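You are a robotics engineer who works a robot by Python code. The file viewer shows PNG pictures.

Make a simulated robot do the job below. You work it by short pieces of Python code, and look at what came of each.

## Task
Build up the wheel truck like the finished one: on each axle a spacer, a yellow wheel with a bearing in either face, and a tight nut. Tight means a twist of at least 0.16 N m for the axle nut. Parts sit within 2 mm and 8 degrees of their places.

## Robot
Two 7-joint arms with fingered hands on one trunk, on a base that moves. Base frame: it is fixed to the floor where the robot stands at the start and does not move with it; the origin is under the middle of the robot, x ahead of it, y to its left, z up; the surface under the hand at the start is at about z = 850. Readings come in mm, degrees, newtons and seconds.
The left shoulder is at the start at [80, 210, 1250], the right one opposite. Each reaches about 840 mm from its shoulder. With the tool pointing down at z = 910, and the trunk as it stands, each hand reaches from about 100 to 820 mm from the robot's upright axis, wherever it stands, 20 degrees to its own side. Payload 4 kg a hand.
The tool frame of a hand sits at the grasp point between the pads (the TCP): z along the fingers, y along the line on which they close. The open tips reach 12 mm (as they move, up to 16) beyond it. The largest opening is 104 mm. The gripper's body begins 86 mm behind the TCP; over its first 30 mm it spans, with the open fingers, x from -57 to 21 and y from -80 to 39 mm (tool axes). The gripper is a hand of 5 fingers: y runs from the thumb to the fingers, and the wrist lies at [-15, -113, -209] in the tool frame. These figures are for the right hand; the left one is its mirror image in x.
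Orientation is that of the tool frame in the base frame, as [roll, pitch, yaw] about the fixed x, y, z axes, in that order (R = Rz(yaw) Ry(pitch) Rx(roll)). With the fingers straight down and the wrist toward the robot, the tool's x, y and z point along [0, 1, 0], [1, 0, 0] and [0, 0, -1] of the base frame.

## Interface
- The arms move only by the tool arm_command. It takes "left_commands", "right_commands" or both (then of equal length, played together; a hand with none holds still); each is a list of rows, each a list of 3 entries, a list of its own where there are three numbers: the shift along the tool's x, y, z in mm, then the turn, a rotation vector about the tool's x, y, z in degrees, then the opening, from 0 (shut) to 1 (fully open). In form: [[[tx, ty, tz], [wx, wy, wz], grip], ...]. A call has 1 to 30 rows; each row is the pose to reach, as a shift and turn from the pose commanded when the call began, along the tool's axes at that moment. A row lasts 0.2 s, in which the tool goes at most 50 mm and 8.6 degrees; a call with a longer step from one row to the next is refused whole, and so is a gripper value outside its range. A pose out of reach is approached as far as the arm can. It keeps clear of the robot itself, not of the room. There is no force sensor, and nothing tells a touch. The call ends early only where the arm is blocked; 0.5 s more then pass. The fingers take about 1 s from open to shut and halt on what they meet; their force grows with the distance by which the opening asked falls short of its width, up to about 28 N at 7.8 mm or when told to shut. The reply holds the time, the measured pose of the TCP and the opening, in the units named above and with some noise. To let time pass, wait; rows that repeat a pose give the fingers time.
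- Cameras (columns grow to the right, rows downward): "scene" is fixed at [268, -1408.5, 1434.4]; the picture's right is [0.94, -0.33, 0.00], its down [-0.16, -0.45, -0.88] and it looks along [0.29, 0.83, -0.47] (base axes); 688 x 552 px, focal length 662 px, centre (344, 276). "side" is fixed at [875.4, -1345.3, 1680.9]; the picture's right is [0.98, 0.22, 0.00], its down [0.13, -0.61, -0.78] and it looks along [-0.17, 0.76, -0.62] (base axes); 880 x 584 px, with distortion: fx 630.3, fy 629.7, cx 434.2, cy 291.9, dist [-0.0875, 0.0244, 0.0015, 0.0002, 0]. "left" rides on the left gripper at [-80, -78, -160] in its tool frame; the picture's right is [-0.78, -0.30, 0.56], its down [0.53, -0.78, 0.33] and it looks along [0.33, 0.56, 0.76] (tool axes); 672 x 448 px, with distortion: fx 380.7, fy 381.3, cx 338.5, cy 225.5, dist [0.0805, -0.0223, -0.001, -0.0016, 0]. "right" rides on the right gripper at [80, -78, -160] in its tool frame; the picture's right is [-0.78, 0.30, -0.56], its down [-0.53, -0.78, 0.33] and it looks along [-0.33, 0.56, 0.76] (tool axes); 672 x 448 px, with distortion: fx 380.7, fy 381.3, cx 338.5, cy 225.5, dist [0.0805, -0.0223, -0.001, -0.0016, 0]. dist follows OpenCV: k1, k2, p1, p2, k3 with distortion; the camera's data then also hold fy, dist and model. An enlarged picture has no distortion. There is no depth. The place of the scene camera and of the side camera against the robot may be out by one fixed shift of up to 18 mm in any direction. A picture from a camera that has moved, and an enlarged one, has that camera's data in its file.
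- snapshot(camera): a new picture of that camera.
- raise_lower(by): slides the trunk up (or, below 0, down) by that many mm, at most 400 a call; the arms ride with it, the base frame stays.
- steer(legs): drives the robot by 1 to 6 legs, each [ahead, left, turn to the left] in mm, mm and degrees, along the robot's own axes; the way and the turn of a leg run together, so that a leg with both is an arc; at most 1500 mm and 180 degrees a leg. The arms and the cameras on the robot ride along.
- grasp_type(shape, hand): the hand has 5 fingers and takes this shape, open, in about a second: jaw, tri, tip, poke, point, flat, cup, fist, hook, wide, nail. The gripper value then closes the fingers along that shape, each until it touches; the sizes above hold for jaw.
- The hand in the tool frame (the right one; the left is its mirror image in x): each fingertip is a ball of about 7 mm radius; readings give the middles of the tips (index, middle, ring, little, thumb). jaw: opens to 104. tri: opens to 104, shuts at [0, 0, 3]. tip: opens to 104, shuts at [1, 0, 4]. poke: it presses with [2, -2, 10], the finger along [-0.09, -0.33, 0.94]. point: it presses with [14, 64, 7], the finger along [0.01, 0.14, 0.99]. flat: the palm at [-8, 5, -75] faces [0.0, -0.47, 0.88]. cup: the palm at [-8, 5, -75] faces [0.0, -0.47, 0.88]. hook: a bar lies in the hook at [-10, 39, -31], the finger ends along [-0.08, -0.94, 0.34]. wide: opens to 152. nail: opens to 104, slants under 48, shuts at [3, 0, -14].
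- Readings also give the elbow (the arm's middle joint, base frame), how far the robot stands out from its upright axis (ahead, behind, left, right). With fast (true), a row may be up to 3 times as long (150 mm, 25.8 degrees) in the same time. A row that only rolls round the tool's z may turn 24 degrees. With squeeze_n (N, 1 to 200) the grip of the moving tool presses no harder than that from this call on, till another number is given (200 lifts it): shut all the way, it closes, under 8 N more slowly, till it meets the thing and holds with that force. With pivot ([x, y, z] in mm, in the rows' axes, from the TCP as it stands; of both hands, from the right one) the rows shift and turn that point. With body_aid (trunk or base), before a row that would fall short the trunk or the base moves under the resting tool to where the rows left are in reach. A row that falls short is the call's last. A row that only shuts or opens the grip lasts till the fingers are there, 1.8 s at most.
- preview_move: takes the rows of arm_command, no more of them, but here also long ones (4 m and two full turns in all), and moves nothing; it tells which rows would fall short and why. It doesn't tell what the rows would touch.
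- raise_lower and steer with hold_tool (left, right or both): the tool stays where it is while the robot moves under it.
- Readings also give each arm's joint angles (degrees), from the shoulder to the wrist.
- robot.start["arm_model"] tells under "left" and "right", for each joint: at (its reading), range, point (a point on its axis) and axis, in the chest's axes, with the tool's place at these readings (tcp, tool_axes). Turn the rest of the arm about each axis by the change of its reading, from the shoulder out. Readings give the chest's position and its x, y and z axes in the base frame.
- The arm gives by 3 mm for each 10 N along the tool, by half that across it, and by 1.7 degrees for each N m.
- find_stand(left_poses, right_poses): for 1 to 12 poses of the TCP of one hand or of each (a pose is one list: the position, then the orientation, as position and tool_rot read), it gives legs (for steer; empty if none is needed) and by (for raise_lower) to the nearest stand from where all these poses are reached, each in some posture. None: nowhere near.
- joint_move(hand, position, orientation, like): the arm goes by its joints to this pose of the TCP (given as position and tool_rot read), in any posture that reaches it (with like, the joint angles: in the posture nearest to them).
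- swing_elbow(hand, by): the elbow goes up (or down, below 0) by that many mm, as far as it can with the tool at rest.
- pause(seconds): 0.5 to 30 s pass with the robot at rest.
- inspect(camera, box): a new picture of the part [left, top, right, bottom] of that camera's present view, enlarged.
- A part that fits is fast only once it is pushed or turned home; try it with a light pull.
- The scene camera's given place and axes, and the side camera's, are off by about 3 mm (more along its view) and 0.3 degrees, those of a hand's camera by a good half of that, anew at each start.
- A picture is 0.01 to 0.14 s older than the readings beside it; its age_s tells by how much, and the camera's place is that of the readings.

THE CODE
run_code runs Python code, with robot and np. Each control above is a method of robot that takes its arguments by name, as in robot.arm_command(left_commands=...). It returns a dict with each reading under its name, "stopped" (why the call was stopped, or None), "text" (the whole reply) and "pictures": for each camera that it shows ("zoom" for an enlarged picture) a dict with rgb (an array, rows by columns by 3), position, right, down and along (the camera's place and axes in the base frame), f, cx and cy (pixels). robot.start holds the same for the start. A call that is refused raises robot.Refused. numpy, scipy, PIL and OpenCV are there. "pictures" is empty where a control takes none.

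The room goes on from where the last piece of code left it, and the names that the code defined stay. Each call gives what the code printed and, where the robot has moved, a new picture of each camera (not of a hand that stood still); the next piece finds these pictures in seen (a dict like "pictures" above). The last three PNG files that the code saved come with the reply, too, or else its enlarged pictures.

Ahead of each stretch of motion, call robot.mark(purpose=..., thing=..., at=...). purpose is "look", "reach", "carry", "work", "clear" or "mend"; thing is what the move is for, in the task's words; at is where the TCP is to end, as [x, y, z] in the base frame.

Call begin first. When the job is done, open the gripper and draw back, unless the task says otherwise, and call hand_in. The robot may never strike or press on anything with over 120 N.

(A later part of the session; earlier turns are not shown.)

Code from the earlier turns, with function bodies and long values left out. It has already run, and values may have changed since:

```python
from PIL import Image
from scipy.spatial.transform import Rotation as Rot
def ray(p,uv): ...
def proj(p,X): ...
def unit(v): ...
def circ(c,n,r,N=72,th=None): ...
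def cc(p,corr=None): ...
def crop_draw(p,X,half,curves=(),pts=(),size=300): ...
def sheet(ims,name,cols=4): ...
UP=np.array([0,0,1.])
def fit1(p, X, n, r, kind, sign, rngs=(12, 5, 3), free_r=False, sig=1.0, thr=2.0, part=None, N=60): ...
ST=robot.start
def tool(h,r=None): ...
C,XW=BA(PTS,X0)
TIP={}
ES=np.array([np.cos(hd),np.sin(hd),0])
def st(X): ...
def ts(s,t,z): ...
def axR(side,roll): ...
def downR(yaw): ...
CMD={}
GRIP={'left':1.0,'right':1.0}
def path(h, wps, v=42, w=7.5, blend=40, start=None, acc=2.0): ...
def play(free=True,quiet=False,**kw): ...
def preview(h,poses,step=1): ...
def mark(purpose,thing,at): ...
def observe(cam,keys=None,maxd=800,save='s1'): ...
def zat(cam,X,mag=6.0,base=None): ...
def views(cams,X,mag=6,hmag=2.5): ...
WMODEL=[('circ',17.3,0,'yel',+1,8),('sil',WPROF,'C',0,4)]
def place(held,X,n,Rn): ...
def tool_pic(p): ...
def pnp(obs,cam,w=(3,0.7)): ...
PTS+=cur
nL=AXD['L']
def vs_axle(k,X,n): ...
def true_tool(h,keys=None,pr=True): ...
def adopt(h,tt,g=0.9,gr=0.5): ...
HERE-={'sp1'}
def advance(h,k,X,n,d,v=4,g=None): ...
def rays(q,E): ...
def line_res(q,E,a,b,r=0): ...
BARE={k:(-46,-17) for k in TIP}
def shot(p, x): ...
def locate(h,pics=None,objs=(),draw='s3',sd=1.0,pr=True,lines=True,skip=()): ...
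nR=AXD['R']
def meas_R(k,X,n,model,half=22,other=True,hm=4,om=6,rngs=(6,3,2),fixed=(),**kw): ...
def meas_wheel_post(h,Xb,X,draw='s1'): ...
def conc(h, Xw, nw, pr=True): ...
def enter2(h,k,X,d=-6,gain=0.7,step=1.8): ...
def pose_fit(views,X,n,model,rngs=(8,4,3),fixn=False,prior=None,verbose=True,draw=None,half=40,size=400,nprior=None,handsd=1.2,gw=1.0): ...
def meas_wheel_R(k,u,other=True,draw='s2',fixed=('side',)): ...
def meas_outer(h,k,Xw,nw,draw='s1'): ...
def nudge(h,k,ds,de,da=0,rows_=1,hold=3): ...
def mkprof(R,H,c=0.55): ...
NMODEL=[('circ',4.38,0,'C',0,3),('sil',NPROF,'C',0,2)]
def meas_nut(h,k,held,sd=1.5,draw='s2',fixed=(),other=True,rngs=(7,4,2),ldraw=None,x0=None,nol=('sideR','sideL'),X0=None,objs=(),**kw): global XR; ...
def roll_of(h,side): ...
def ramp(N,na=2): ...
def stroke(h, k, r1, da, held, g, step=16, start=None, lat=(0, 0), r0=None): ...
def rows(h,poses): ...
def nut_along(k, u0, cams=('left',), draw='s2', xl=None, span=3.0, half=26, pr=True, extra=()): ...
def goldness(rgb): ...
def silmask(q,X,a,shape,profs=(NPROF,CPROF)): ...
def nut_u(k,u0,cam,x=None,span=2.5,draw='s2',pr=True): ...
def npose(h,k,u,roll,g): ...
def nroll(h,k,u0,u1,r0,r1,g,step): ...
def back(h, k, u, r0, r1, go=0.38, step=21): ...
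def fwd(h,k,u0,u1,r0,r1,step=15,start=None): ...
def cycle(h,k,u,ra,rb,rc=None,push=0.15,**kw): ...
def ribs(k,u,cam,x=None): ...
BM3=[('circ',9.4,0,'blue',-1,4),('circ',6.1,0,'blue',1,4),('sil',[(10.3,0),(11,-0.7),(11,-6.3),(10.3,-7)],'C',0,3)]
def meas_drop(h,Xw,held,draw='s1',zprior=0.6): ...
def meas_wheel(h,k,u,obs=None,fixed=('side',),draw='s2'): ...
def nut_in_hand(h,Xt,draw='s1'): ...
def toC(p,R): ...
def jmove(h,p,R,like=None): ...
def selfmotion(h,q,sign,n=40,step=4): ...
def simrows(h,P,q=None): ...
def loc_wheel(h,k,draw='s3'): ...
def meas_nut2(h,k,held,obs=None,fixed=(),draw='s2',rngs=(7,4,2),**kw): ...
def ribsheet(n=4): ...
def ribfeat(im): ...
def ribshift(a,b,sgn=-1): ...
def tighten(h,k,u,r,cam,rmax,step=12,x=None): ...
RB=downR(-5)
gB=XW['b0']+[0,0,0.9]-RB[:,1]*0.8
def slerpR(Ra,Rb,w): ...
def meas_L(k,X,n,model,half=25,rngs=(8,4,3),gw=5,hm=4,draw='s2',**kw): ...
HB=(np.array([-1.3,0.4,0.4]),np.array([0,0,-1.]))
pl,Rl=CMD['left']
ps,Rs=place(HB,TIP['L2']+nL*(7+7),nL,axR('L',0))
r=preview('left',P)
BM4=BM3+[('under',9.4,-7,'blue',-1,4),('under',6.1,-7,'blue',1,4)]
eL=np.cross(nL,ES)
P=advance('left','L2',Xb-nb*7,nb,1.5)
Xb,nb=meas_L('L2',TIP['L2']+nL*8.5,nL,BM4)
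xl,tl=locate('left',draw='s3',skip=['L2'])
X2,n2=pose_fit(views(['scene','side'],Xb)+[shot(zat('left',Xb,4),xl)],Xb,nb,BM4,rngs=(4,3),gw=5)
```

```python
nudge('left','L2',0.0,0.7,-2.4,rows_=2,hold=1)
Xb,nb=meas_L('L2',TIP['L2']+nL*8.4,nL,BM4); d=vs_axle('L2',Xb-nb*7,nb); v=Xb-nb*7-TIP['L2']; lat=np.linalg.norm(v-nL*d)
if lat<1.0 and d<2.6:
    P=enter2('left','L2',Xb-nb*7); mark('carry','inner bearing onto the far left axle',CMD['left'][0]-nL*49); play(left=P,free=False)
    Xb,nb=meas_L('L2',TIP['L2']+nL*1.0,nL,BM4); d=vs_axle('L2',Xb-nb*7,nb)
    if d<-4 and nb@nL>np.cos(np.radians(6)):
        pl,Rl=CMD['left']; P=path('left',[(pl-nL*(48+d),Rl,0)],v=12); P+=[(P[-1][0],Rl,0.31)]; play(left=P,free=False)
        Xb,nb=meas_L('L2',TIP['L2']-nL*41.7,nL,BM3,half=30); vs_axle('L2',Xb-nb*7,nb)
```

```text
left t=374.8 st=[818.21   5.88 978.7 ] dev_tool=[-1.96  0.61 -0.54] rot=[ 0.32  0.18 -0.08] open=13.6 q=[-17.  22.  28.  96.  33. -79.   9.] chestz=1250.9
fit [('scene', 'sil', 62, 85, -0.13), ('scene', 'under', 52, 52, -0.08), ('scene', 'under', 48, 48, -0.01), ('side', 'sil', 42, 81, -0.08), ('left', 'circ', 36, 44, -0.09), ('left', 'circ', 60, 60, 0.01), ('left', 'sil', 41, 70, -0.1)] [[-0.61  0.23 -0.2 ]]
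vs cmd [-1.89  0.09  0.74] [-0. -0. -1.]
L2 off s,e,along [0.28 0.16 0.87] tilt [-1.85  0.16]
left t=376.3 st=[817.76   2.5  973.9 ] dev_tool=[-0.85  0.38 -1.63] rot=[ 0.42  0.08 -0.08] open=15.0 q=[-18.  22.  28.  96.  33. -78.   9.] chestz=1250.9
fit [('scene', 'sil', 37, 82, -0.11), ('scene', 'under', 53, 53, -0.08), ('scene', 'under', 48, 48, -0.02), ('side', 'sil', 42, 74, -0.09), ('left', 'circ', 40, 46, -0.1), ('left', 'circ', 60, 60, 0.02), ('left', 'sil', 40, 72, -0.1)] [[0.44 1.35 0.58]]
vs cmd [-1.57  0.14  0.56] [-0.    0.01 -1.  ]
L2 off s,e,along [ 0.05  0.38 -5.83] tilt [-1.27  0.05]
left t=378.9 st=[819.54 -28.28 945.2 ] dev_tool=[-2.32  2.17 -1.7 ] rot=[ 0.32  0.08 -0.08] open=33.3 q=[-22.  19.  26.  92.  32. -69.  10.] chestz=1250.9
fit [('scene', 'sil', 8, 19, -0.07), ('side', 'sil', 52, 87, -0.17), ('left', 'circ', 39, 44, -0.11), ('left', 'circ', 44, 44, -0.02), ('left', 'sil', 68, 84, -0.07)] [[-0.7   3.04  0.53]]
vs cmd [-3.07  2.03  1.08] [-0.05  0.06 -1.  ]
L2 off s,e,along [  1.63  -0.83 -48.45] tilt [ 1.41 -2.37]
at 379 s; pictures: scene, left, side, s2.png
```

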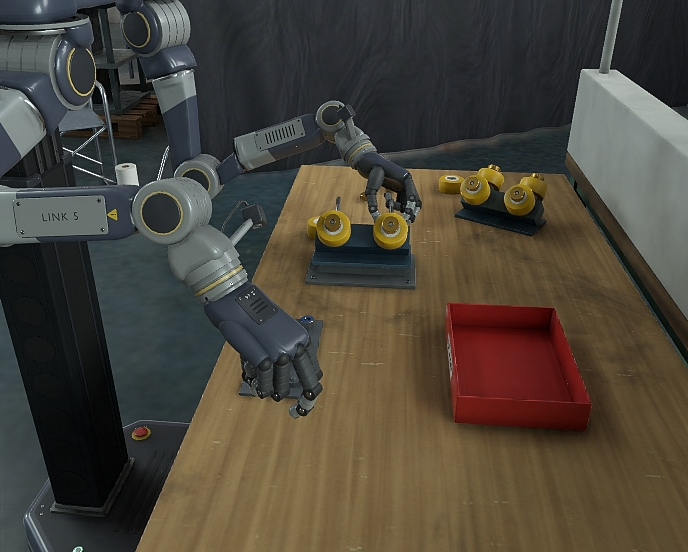

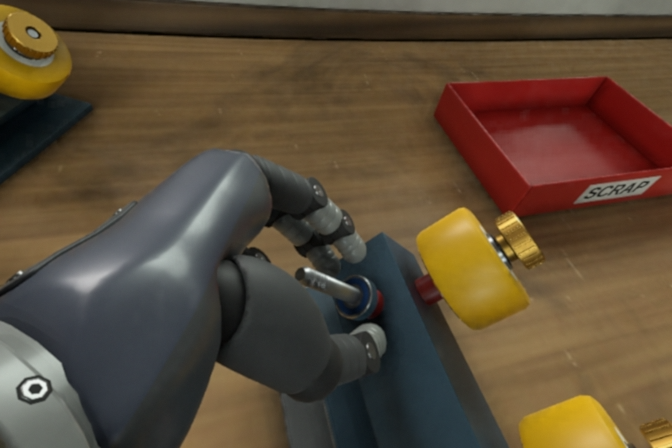

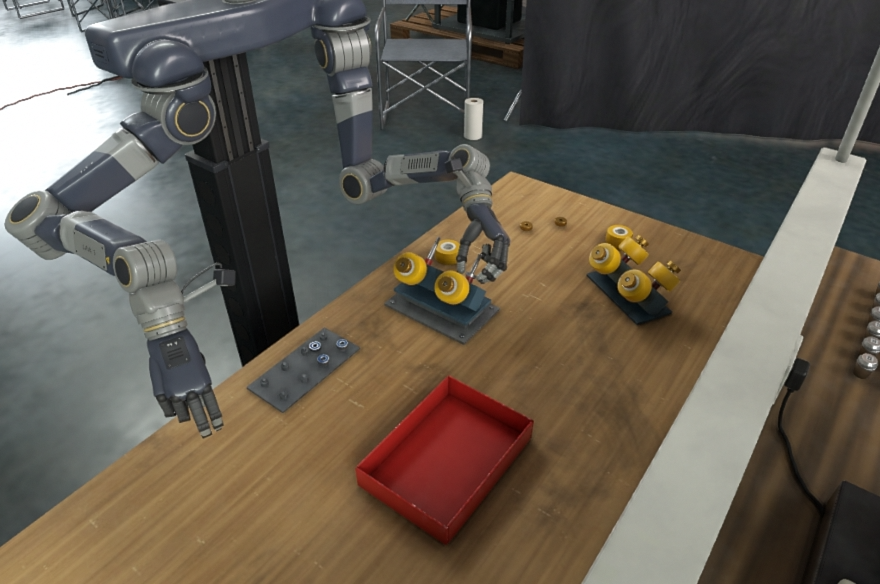

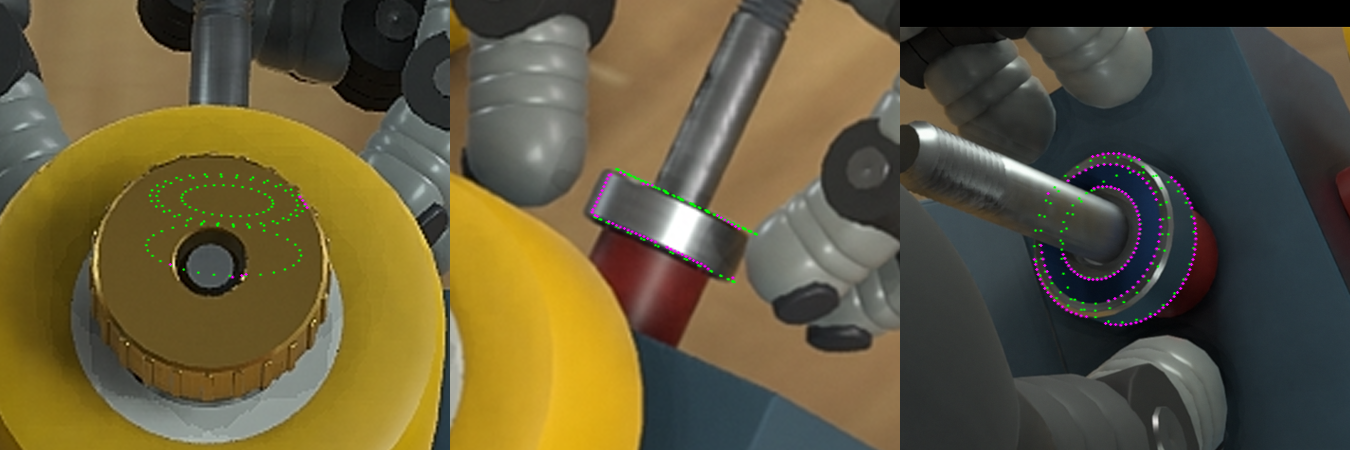

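```python
BARE['L2']=(-38,-17)
def to_plate(key,yaw,dz,out=85,g0=0.32,ghov=0.34):
    pl,Rl=CMD['left']; RB=downR(yaw); gB=XW[key]+[0,0,dz]-RB[:,1]*0.8; a=st(pl+nL*out); b=st(gB)
    P=path('left',[(pl+nL*out,Rl,g0),(ts(a[0]-15,a[1]-10,1060),slerpR(Rl,RB,0.25),ghov),(ts(b[0]+4,-240,1030),RB,ghov),(gB+[0,0,70],RB,ghov),(gB+[0,0,24],RB,ghov)],blend=[18,40,60,25])
    return P,gB,RB
P,gB,RB=to_plate('b1',-15,1.8)
for p_,R_,g in P: print(np.round(st(p_)),end=' ')
r=preview('left',P+[(gB,RB,0.3)])
if 'every row' in r['text']:
    mark('reach','bearing',P[-1][0]); play(left=P+[P[-1]])
    tl=true_tool('left',['b2','b3'])
    z=shot(zat('left',XW['b1'],6),np.zeros(6)); F=fit1(z,XW['b1'],UP,9.35,'blue',-1,(25,10,4),True); o,d=ray(cc(z),proj(cc(z),F['X'])); Y=o+d*(XW['b1'][2]+(tool('left')[0]-tl[0])[2]-o[2])/d[2]; print('b1',st(Y+tl[0]-tool('left')[0]),F['r'],F['n'],st(XW['b1']))
```

```text
[817. -20. 950.] [817.   2. 973.] [ 816.   29. 1005.] [ 806.   24. 1042.] [ 791.   -6. 1056.] [ 775.  -45. 1052.] [ 759.  -85. 1048.] [ 743. -124. 1043.] [ 728. -163. 1039.] [ 712. -202. 1033.] [ 699. -238. 1015.] [ 694. -260.  980.] [ 693. -272.  939.] [ 692. -274.  907.] [ 692. -274.  896.] every row is in reach
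left fingertips at the last pose, as now bent (base frame): [[532.0, -556.0, 870.0], [543.0, -542.0, 870.0], [531.0, -511.0, 931.0], [537.0, -500.0, 937.0], [501.0, -519.0, 871.0]]
left t=382.3 st=[ 691.98 -277.33  898.  ] dev_tool=[-3.3   0.49 -1.54] rot=[ 0.2  -0.   -0.22] open=36.5 q=[-50.  36. -11.  73. -19. -82.  45.] chestz=1251.3
b2 [-0.31  0.12 -0.09]; b3 [-0.18  0.1  -0.1 ]; 
left true-cmd [-0.82 -1.81 -0.03] [ 0.29  0.04 -0.09] true-read [-0.49  0.31 -0.73] sd [0.25 0.26 0.3 ] 2
b1 [ 691.71 -273.56  870.66] 9.360732220061502 60 [ 693.12 -274.23  870.66]
at 382 s; pictures: scene, left, side, 1286_zoom.png, 1287_zoom.png, 1288_zoom.png
```

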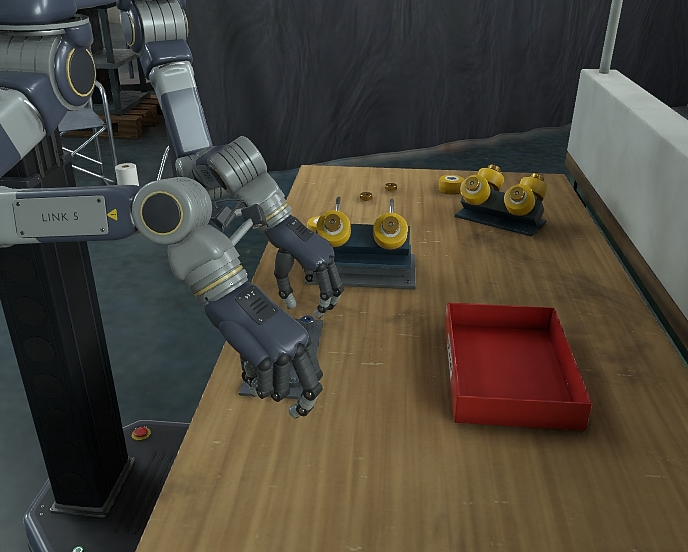

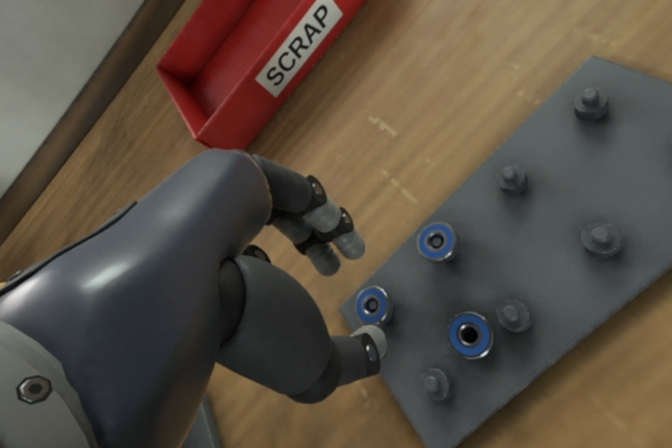

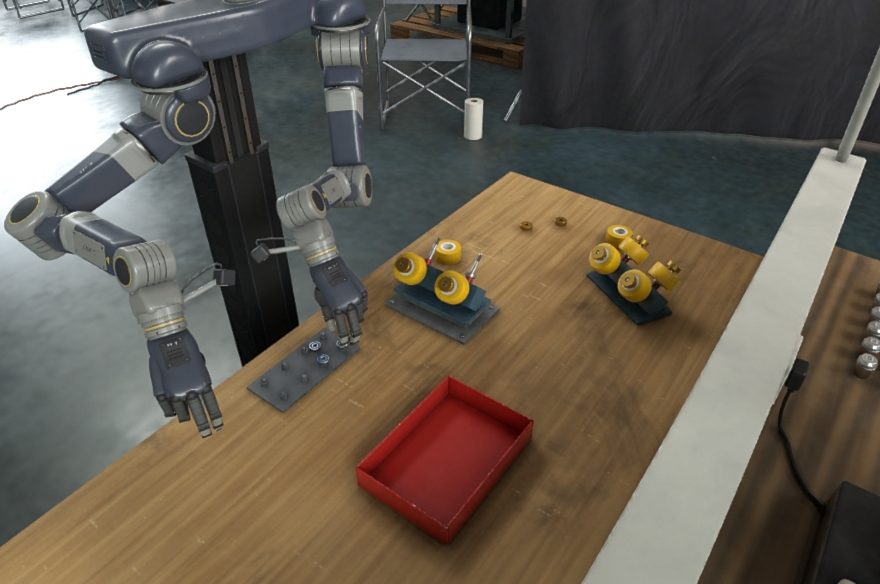

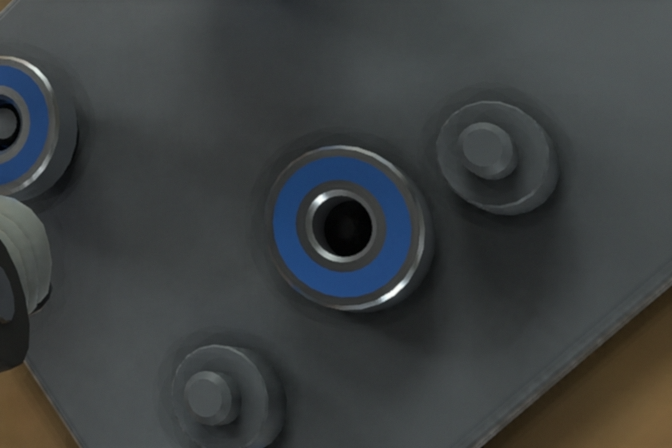

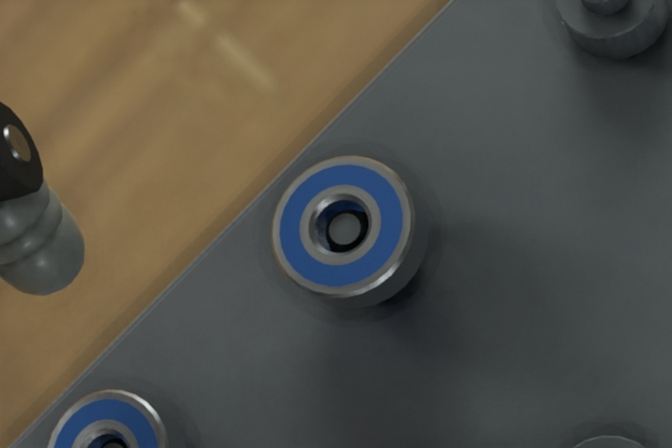

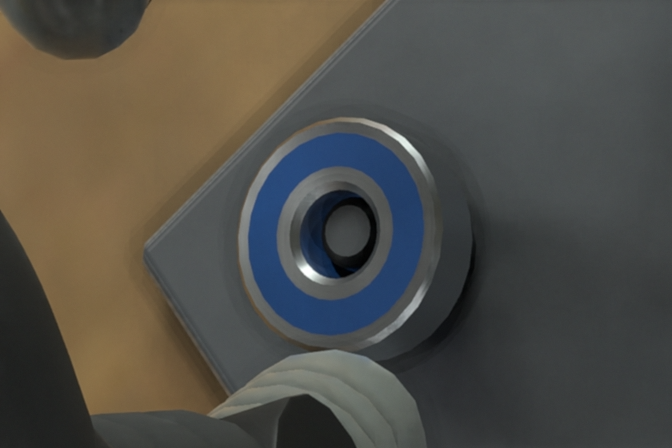

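```python
adopt('left',tl,g=0.7); Xb1=ts(692.0,-273.7,870.66); gB=Xb1+[0,0,1.8]-RB[:,1]*0.4
mark('reach','bearing',gB); play(left=path('left',[(gB,RB,0.30)],v=12),free=False); play(left=[(gB,RB,0.0)],squeeze_n=8,free=False); print(ST['left_fingertips'])
def b_in_hand(h,Xt,draw='s3'):
    z0=zat(h,Xt,5); a,b=tool_pic(z0); z=shot(z0,np.zeros(6)); F=fit1(z,Xt,UP,9.4,'blue',-1,(25,10,4),True)
    Xs,ns=pose_fit([z],F['X'],UP,BM3,rngs=(6,4,2),gw=8,draw=draw,half=30,size=400,prior=UP*0.3); H=(b.T@(Xs-a),b.T@ns); print(H); return H
HB=b_in_hand('left',Xb1)
XC,_=pose_fit(views(['scene','side'],XW['wC']),XW['wC'],UP,WMODEL,rngs=(4,3),fixn=True,prior=np.array([0,0,3.])); print(st(XC))
ZS=[zat(c,ts(1000,270,930),5) for c in('scene','side')]
for i,z in enumerate(ZS): Image.fromarray(z['rgb']).save(f's{i+1}.png')
```

```text
left t=383.6 st=[ 694.56 -271.13  874.  ] dev_tool=[ 3.15  2.22 -1.53] rot=[-0.1   0.2  -0.02] open=32.1 q=[-49.  34. -12.  71. -20. -78.  46.] chestz=1251.3
left t=385.1 st=[ 694.56 -271.13  874.4 ] dev_tool=[ 3.16  2.22 -1.93] rot=[-0.1   0.2  -0.02] open=15.5 q=[-49.  34. -12.  71. -20. -78.  46.] chestz=1251.3
[[-9.3, 14.3, 3.7], [10.0, 12.0, 3.7], [25.0, -6.9, -59.6], [36.6, -7.1, -66.3], [-0.1, -16.3, 3.2]]
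fit [('left', 'circ', 51, 52, -0.09), ('left', 'circ', 60, 60, -0.02), ('left', 'sil', 48, 67, -0.06)] []
(array([-2.14, -1.07,  2.05]), array([-0.03, -0.01, -1.  ]))
fit [('scene', 'circ', 54, 60, 0.02), ('scene', 'sil', 63, 78, -0.17), ('side', 'circ', 60, 60, -0.01), ('side', 'sil', 63, 71, -0.13)] []
[959.46 383.13 881.57]
at 385 s; pictures: scene, left, side, s3.png, s1.png, s2.png
```

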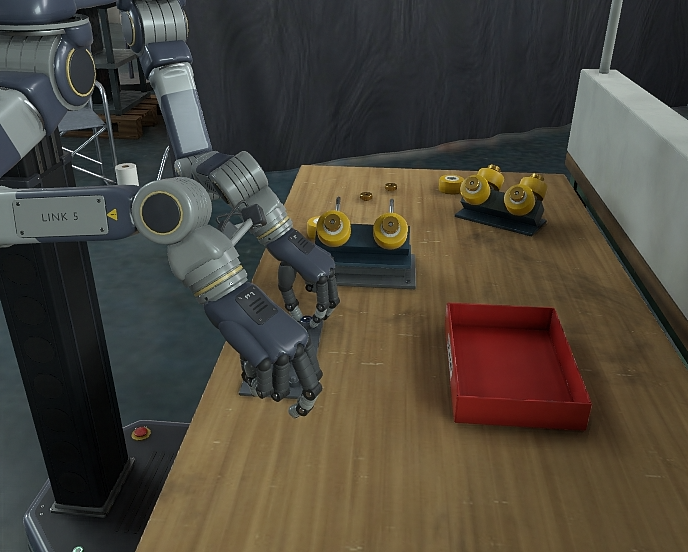

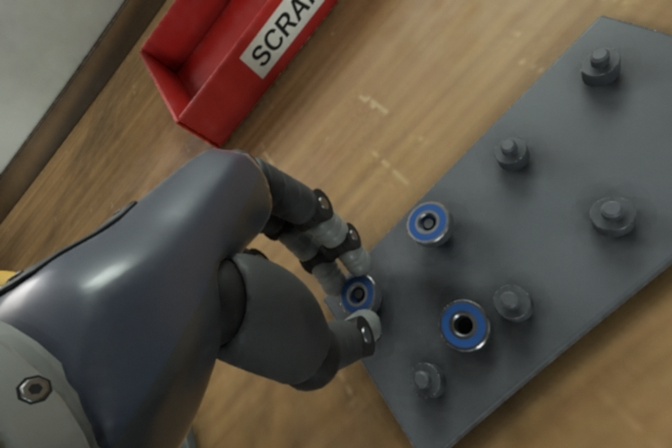

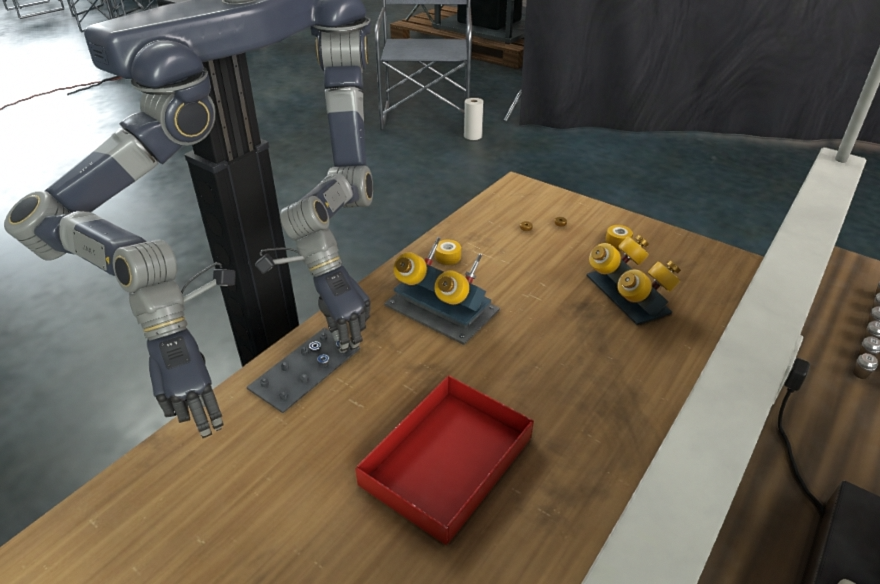

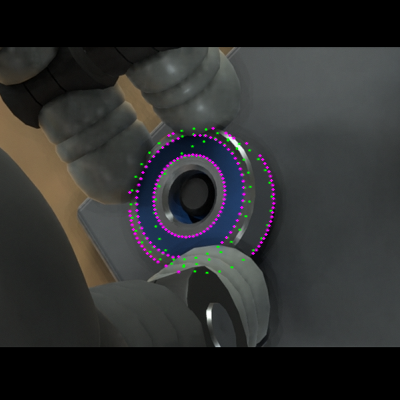

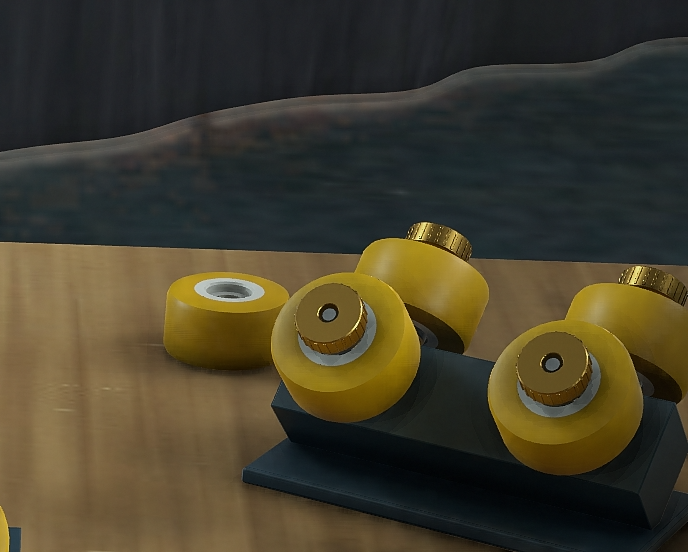

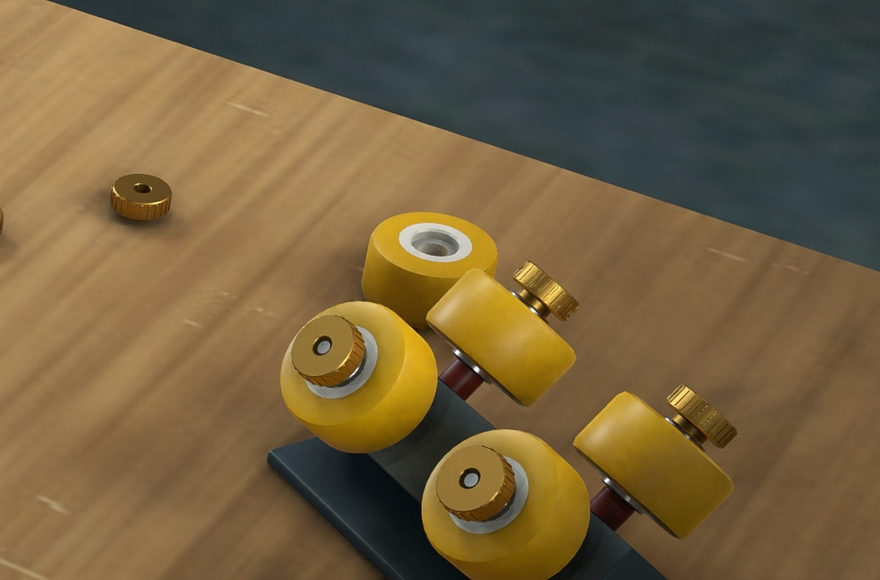

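```python
def tri2(uvs,Z):
    A=np.zeros((3,3));b=np.zeros(3)
    for uv,z in zip(uvs,Z):
        o,d=ray(cc(z),np.array(uv,float)); d=unit(d); M=np.eye(3)-np.outer(d,d); A+=M; b+=M@o
    return np.linalg.solve(A,b)
FL=tri2([(442,236),(552,285)],ZS); FR=tri2([(329,313),(322,346)],ZS); print(st(FL),st(FR))
hdir=unit((FL-FR)*[1,1,0]); aR=unit(-hdir+UP); aL=unit(hdir+UP)
V=views(['scene','side'],FR-aR*15); Xw_,nw_=pose_fit(V,FR-aR*16.2,aR,WMODEL,rngs=(8,4,3),gw=8); Xn_,_=pose_fit(V,FR,nw_,NMODEL,rngs=(6,3,2),gw=8,fixn=True,draw='s1',half=45,size=500); print('finished: nut top over wheel face',(Xn_-Xw_)@nw_)
V=views(['scene','side'],TIP['R2']-nR*15); Xw_,nw_=pose_fit(V,TIP['R2']-nR*14.8,nR,WMODEL,rngs=(8,4,3),gw=8); Xn_,_=pose_fit(V,TIP['R2']+nR*1.4,nw_,NMODEL,rngs=(6,3,2),gw=8,fixn=True,draw='s2',half=45,size=500); print('R2: nut top over wheel face',(Xn_-Xw_)@nw_); vs_axle('R2',Xw_,nw_); vs_axle('R2',Xn_,nw_)
HB=(np.array([-2.0,-0.9,1.9]),np.array([0,0,-1.]))
pl,Rl=CMD['left']; pb,Rb=place(HB,XC+[0,0,7+8],UP,downR(30))
P=path('left',[(pl+[0,0,40],Rl,0),(ts(700,-235,1035),Rl,0),(ts(800,60,1045),downR(8),0),(ts(930,360,975),Rb,0),(pb+[0,0,25],Rb,0),(pb,Rb,0)],blend=[20,70,80,40,15])
for (p_,R_,g),(q,err,el) in list(zip(P,simrows('left',P)))[::2]: print(np.round(st(p_)),'cam',np.round(st(p_+R_@[-80,-78,-160])),np.round(q),round(err,1))
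r=preview('left',P+[(XC+[0,0,-8],Rb,0)])
```

```text
[1043.79  283.79  945.08] [984.41 183.65 943.52]
fit [('scene', 'circ', 39, 42, -0.09), ('scene', 'sil', 99, 99, -0.03), ('side', 'circ', 39, 41, -0.08), ('side', 'sil', 96, 97, -0.04)] []
fit [('scene', 'circ', 34, 54, -0.07), ('scene', 'sil', 70, 87, -0.05), ('side', 'circ', 37, 57, -0.05), ('side', 'sil', 62, 93, -0.03)] []
finished: nut top over wheel face 16.142658478745037
fit [('scene', 'circ', 42, 44, -0.09), ('scene', 'sil', 95, 100, -0.03), ('side', 'circ', 41, 43, -0.09), ('side', 'sil', 100, 100, -0.04)] []
fit [('scene', 'circ', 49, 58, -0.05), ('scene', 'sil', 60, 81, -0.07), ('side', 'circ', 51, 54, -0.07), ('side', 'sil', 48, 85, -0.06)] []
R2: nut top over wheel face 16.304574629217274
R2 off s,e,along [ -0.25  -0.79 -15.02] tilt [-0.06  0.  ]
R2 off s,e,along [ 0.02 -0.11  1.28] tilt [-0.06  0.  ]
[ 692. -274.  883.] cam [ 596. -331. 1043.] [-50.  35. -11.  71. -20. -79.  46.] 0.0
[ 695. -260.  955.] cam [ 598. -317. 1115.] [-48.  39. -11.  80. -18. -90.  40.] 0.0
[ 706. -218. 1024.] cam [ 612. -278. 1184.] [ -45.   43.   -9.   89.  -17. -102.   32.] 0.0
[ 732. -141. 1038.] cam [ 644. -210. 1198.] [ -37.   41.   -6.   97.  -17. -106.   26.] 0.0
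[ 759.  -61. 1041.] cam [ 679. -139. 1201.] [ -29.   39.   -2.  102.  -17. -107.   20.] 0.0
[ 786.   18. 1043.] cam [ 715.  -68. 1203.] [ -20.   38.    2.  103.  -16. -106.   14.] 0.0
[ 816.   96. 1035.] cam [ 754.    3. 1195.] [ -12.   39.    6.  100.  -14. -102.    9.] 0.0
[ 849.  172. 1019.] cam [ 796.   74. 1179.] [ -4.  41.  10.  93. -13. -96.   5.] 0.0
[ 881.  248. 1001.] cam [ 838.  144. 1161.] [  3.  44.  13.  81. -13. -88.   3.] 0.0
[914. 323. 984.] cam [ 881.  216. 1144.] [ 11.  51.  15.  66. -14. -78.   2.] 0.0
[951. 378. 938.] cam [ 924.  270. 1098.] [ 17.  58.  16.  44. -15. -63.   4.] 0.0
[959. 385. 898.] cam [ 932.  277. 1058.] [ 18.  58.  15.  35. -16. -55.   5.] 0.0
every row is in reach
left fingertips at the last pose, as now bent (base frame): [[1051.0, -51.0, 872.0], [1047.0, -33.0, 872.0], [1026.0, -19.0, 936.0], [1025.0, -8.0, 941.0], [1019.0, -45.0, 872.0]]
at 385 s; pictures: scene, side, s1.png, s2.png
```

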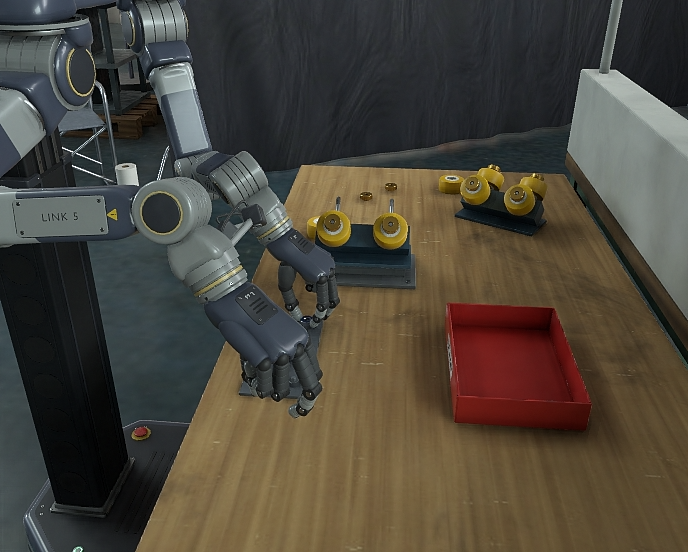

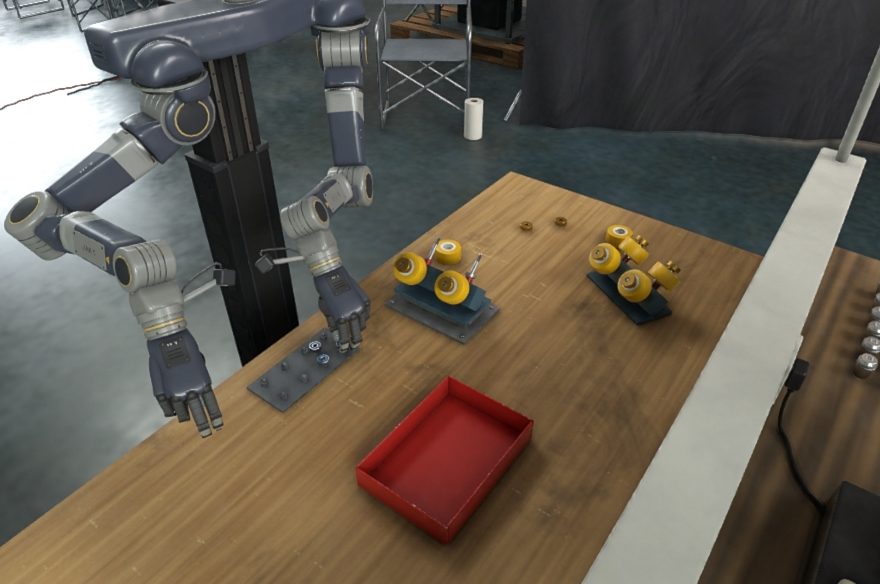

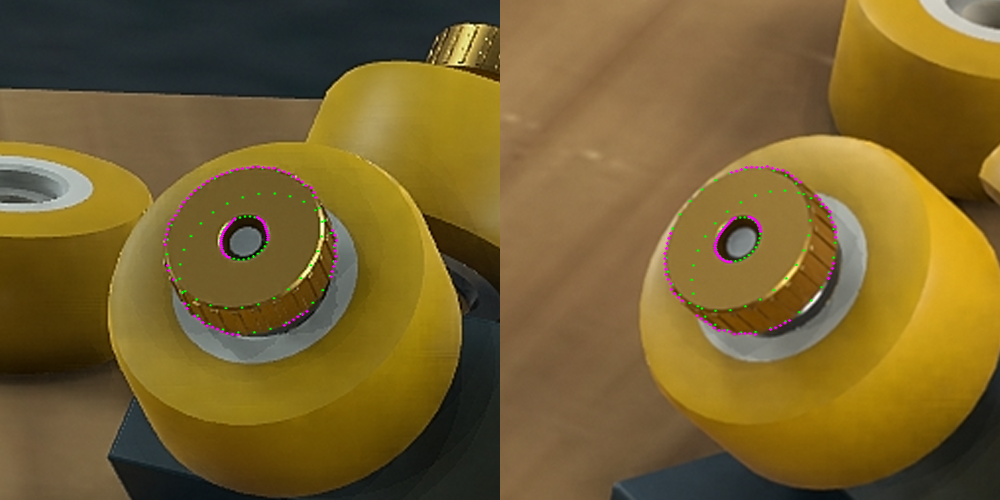

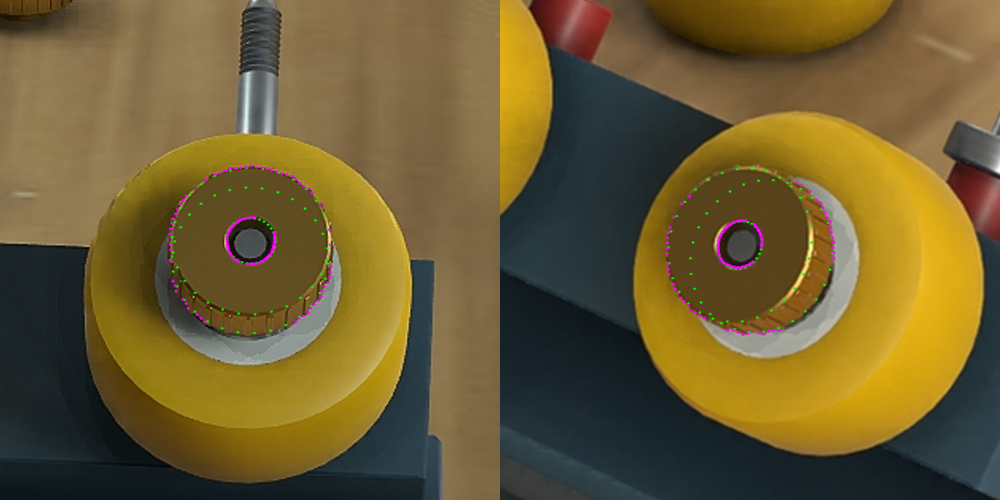

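```python
mark('carry','outer bearing to the yellow wheel',pb); play(left=P+[P[-1]],free=False)
Xb,nb,tl=meas_drop('left',XC,HB)
V=views(['scene','side'],XC+UP*10); sheet([crop_draw(p,XC+UP*8,32*p['f']/((XC-p['position'])@p['along']),[circ(Xb-nb*7,nb,10.5,30),circ(Xb,nb,9.4,30)],[],450) for p in V],'s2',2)
```

```text
left t=390.8 st=[962.23 386.03 899.8 ] dev_tool=[-0.86  2.97 -1.31] rot=[-0.4   0.3   0.28] open=0.0 q=[ 18.  58.  14.  36. -15. -55.   4.] chestz=1251.1
fit [('left', 'circ', 36, 37, -0.09), ('left', 'sil', 72, 74, -0.06)] []
Traceback (most recent call last):
  File "code163", line 3, in <module>
    Xb,nb,tl=meas_drop('left',XC,HB)
             ~~~~~~~~~^^^^^^^^^^^^^^
  File "code129", line 7, in meas_drop
    X0=a+b@held[0]; F=fit1(z2,X0,UP,9.4,'blue',-1,(25,10,4),True); o,dr=ray(cc(z2),proj(cc(z2),F['X'])); X0=o+dr*(X0[2]-o[2])/dr[2]
                                                                                               ~^^^^^
TypeError: 'NoneType' object is not subscriptable
at 391 s; pictures: scene, left, side, s3.png
```

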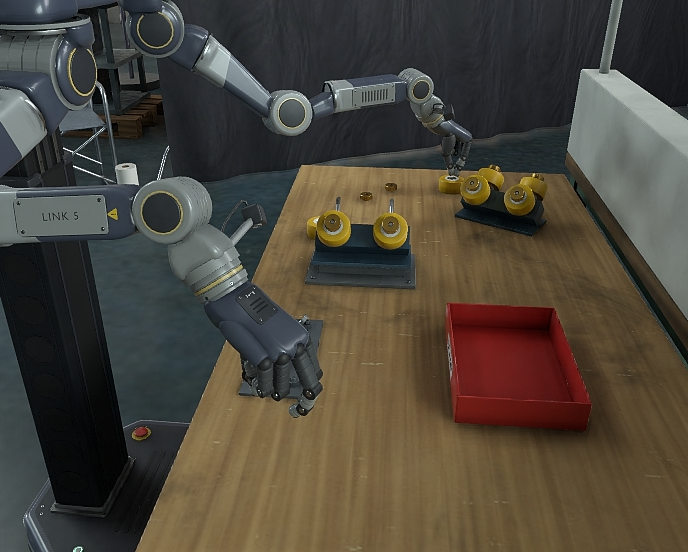

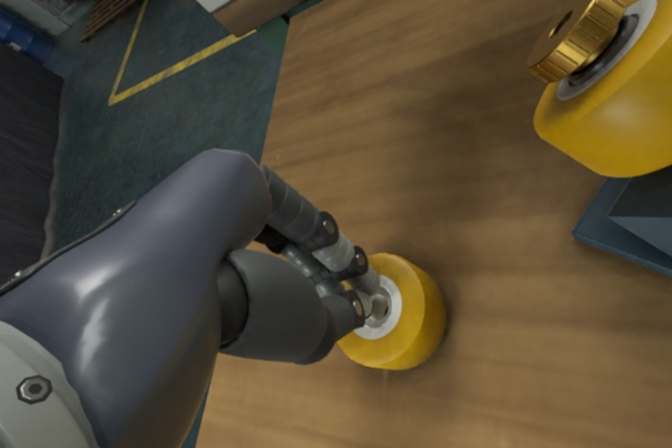

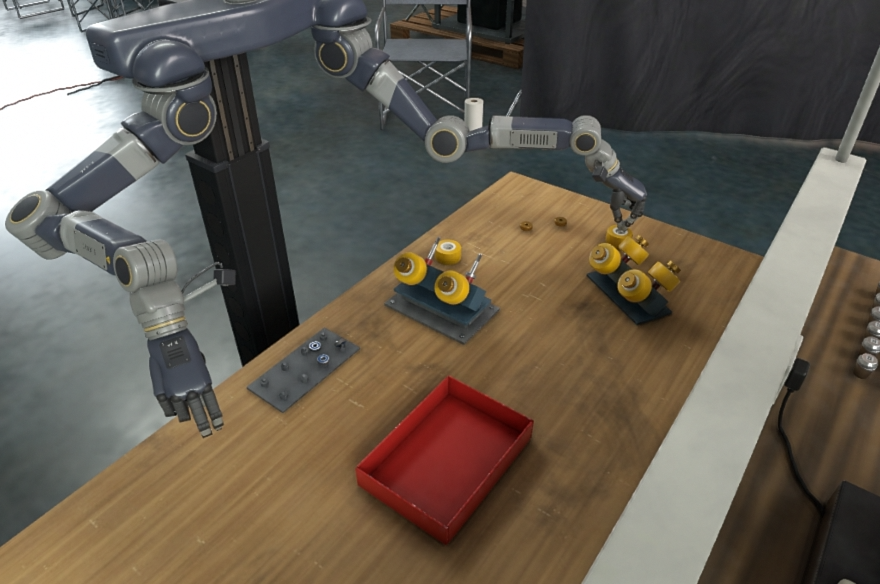

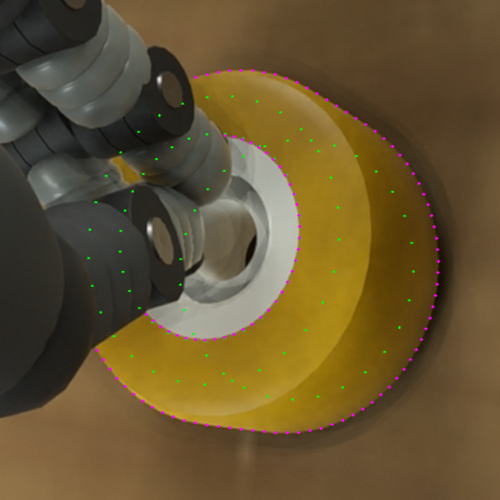

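```python
print(ST['left_fingertips'])
X=ts(693,-274,868); V=views(['side','scene'],X)
sheet([crop_draw(p,X,45*p['f']/((X-p['position'])@p['along']),[],[],650) for p in V],'s1',2)
```

```text
[[-8.3, 1.8, 3.1], [8.6, 2.0, 2.5], [25.7, -4.2, -65.1], [37.7, -4.9, -69.7], [-0.3, -5.4, 1.9]]
at 391 s; pictures: s1.png
```

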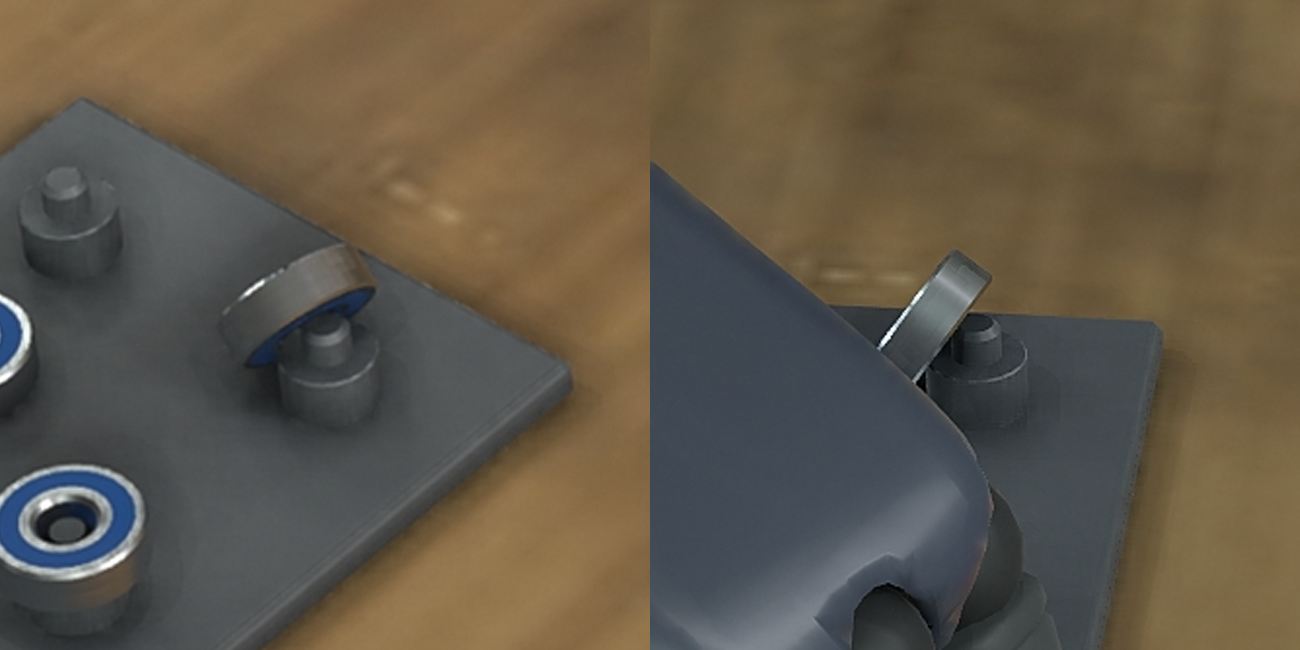

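```python
pl,Rl=CMD['left']; RB=downR(-15); gB=XW['b3']+[0,0,1.3]-RB[:,1]*0.5
P=path('left',[(pl+[0,0,30],Rl,0.1),(ts(925,350,985),Rl,0.34),(ts(800,60,1045),downR(8),0.34),(ts(702,-255,1030),RB,0.34),(gB+[0,0,70],RB,0.34),(gB+[0,0,20],RB,0.34)],blend=[15,40,80,70,25],v=45)
r=preview('left',P[::2]+[(gB,RB,0.3)])
if 'every row' in r['text']:
    mark('mend','another bearing, after one slipped',P[-1][0]); play(left=P+[P[-1]])
    tl=true_tool('left',['b2','b3'])
    n0=len(PTS); observe('left',['b2','b3']); ob=PTS[n0:]; del PTS[n0:]; xl,sd,rm=pnp(ob,'left',(0.9,0.07))
    X=ts(684,-272,866); ZL=[zat('side',X,6),zat('scene',X,6),shot(zat('left',X,5),xl)]
    sheet([crop_draw(p,X,26*p['f']/((X-p['position'])@p['along']),[],[],520) for p in ZL],'s1',3)
```

```text
every row is in reach
left fingertips at the last pose, as now bent (base frame): [[497.0, -586.0, 868.0], [508.0, -572.0, 869.0], [514.0, -556.0, 937.0], [520.0, -546.0, 942.0], [497.0, -575.0, 870.0]]
left t=395.9 st=[ 692.42 -320.23  894.  ] dev_tool=[ 3.7  -1.28 -2.02] rot=[-0.    0.3   0.08] open=34.2 q=[-53.  43. -12.  61. -20. -79.  50.] chestz=1252.3
b2 [ 0.17 -0.04  0.06]; b3 [0.15 0.02 0.09]; 
left true-cmd [0.24 1.37 0.23] [ 0.09  0.33 -0.05] true-read [ 0.19 -1.18 -0.91] sd [0.25 0.26 0.3 ] 2
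b2 [ 0.17 -0.04  0.06]; b3 [0.15 0.02 0.09];
at 396 s; pictures: scene, left, side, s1.png
```

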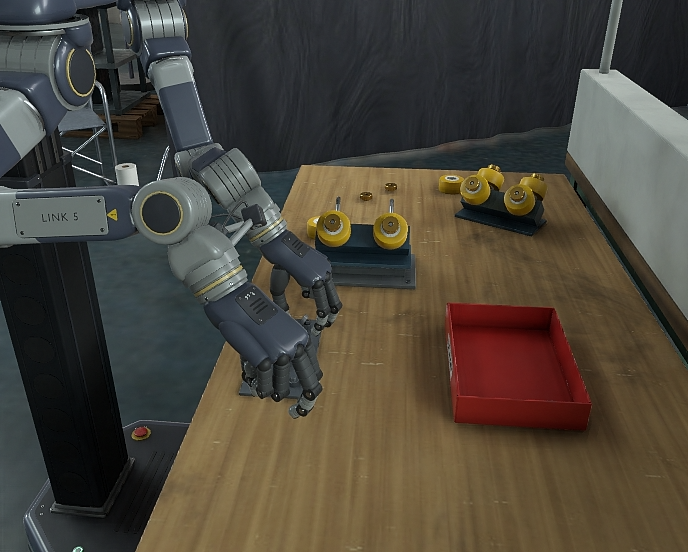

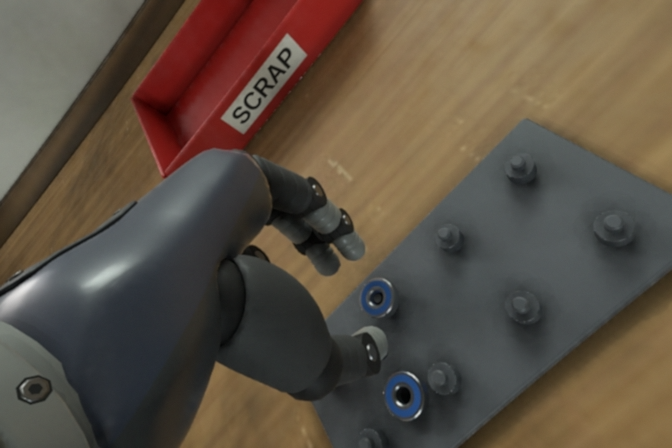

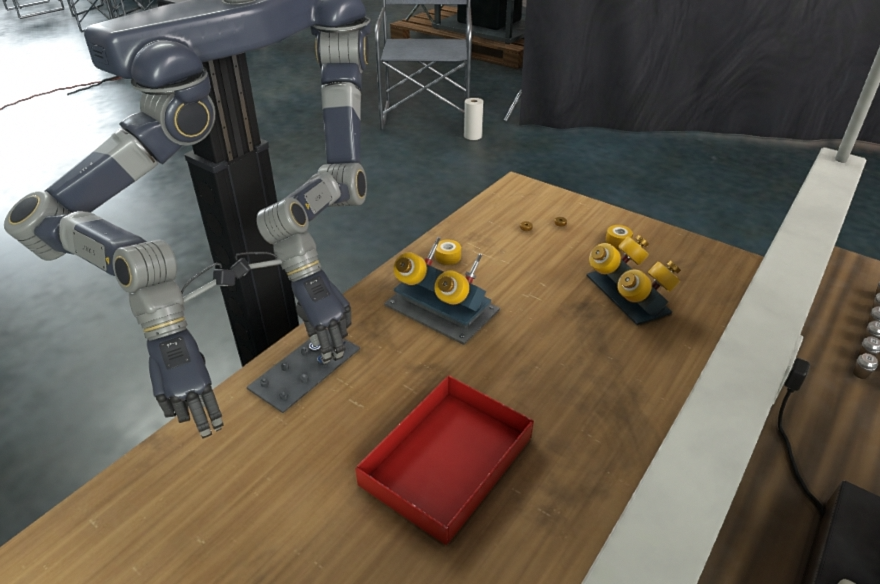

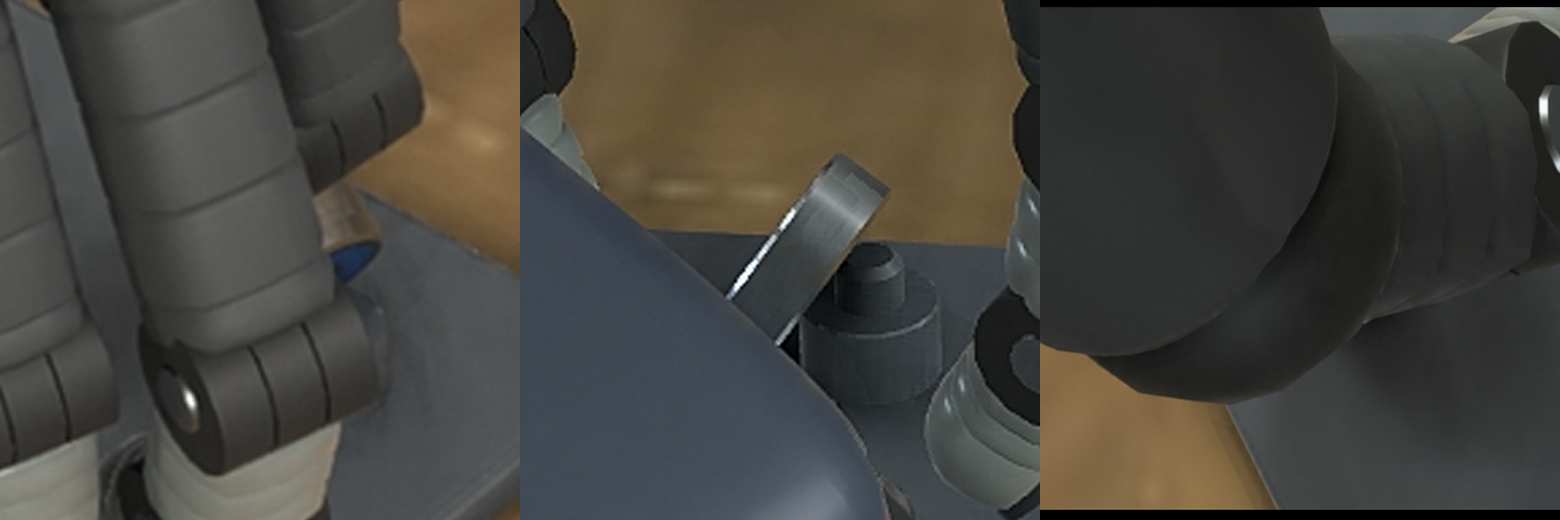

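```python
VLEAN=V
adopt('left',tl,g=0.4)
def centre_grip(h,Xt,want,tol=0.9,fit=None):
    H=(fit or b_in_hand)(h,Xt); d=H[0]-want
    if np.abs(d).max()>tol:
        p,R=CMD[h]; p1=p+R@d*0.85; play(**{h:[(p1,R,GRIP[h])]*2},free=False,quiet=True); H=(fit or b_in_hand)(h,Xt)
    return H
mark('reach','bearing',gB); P=path('left',[(gB,RB,0.30)],v=10); play(left=P,free=False)
H=centre_grip('left',XW['b3'],np.array([0,0.5,1.1]))
```

```text
left t=397.8 st=[ 694.64 -322.74  871.  ] dev_tool=[1.84 1.52 0.97] rot=[-0.1   0.   -0.02] open=31.0 q=[-53.  42. -12.  58. -20. -75.  51.] chestz=1252.3
fit [('left', 'circ', 60, 60, -0.1), ('left', 'circ', 60, 60, -0.02), ('left', 'sil', 89, 95, -0.06)] []
(array([-1.51, -0.82, -0.68]), array([-0.01,  0.  , -1.  ]))
fit [('left', 'circ', 60, 60, -0.1), ('left', 'circ', 60, 60, -0.02), ('left', 'sil', 87, 93, -0.07)] []
(array([-1.79, -0.31,  0.28]), array([-0.01,  0.  , -1.  ]))
at 398 s; pictures: scene, left, side, s3.png
```

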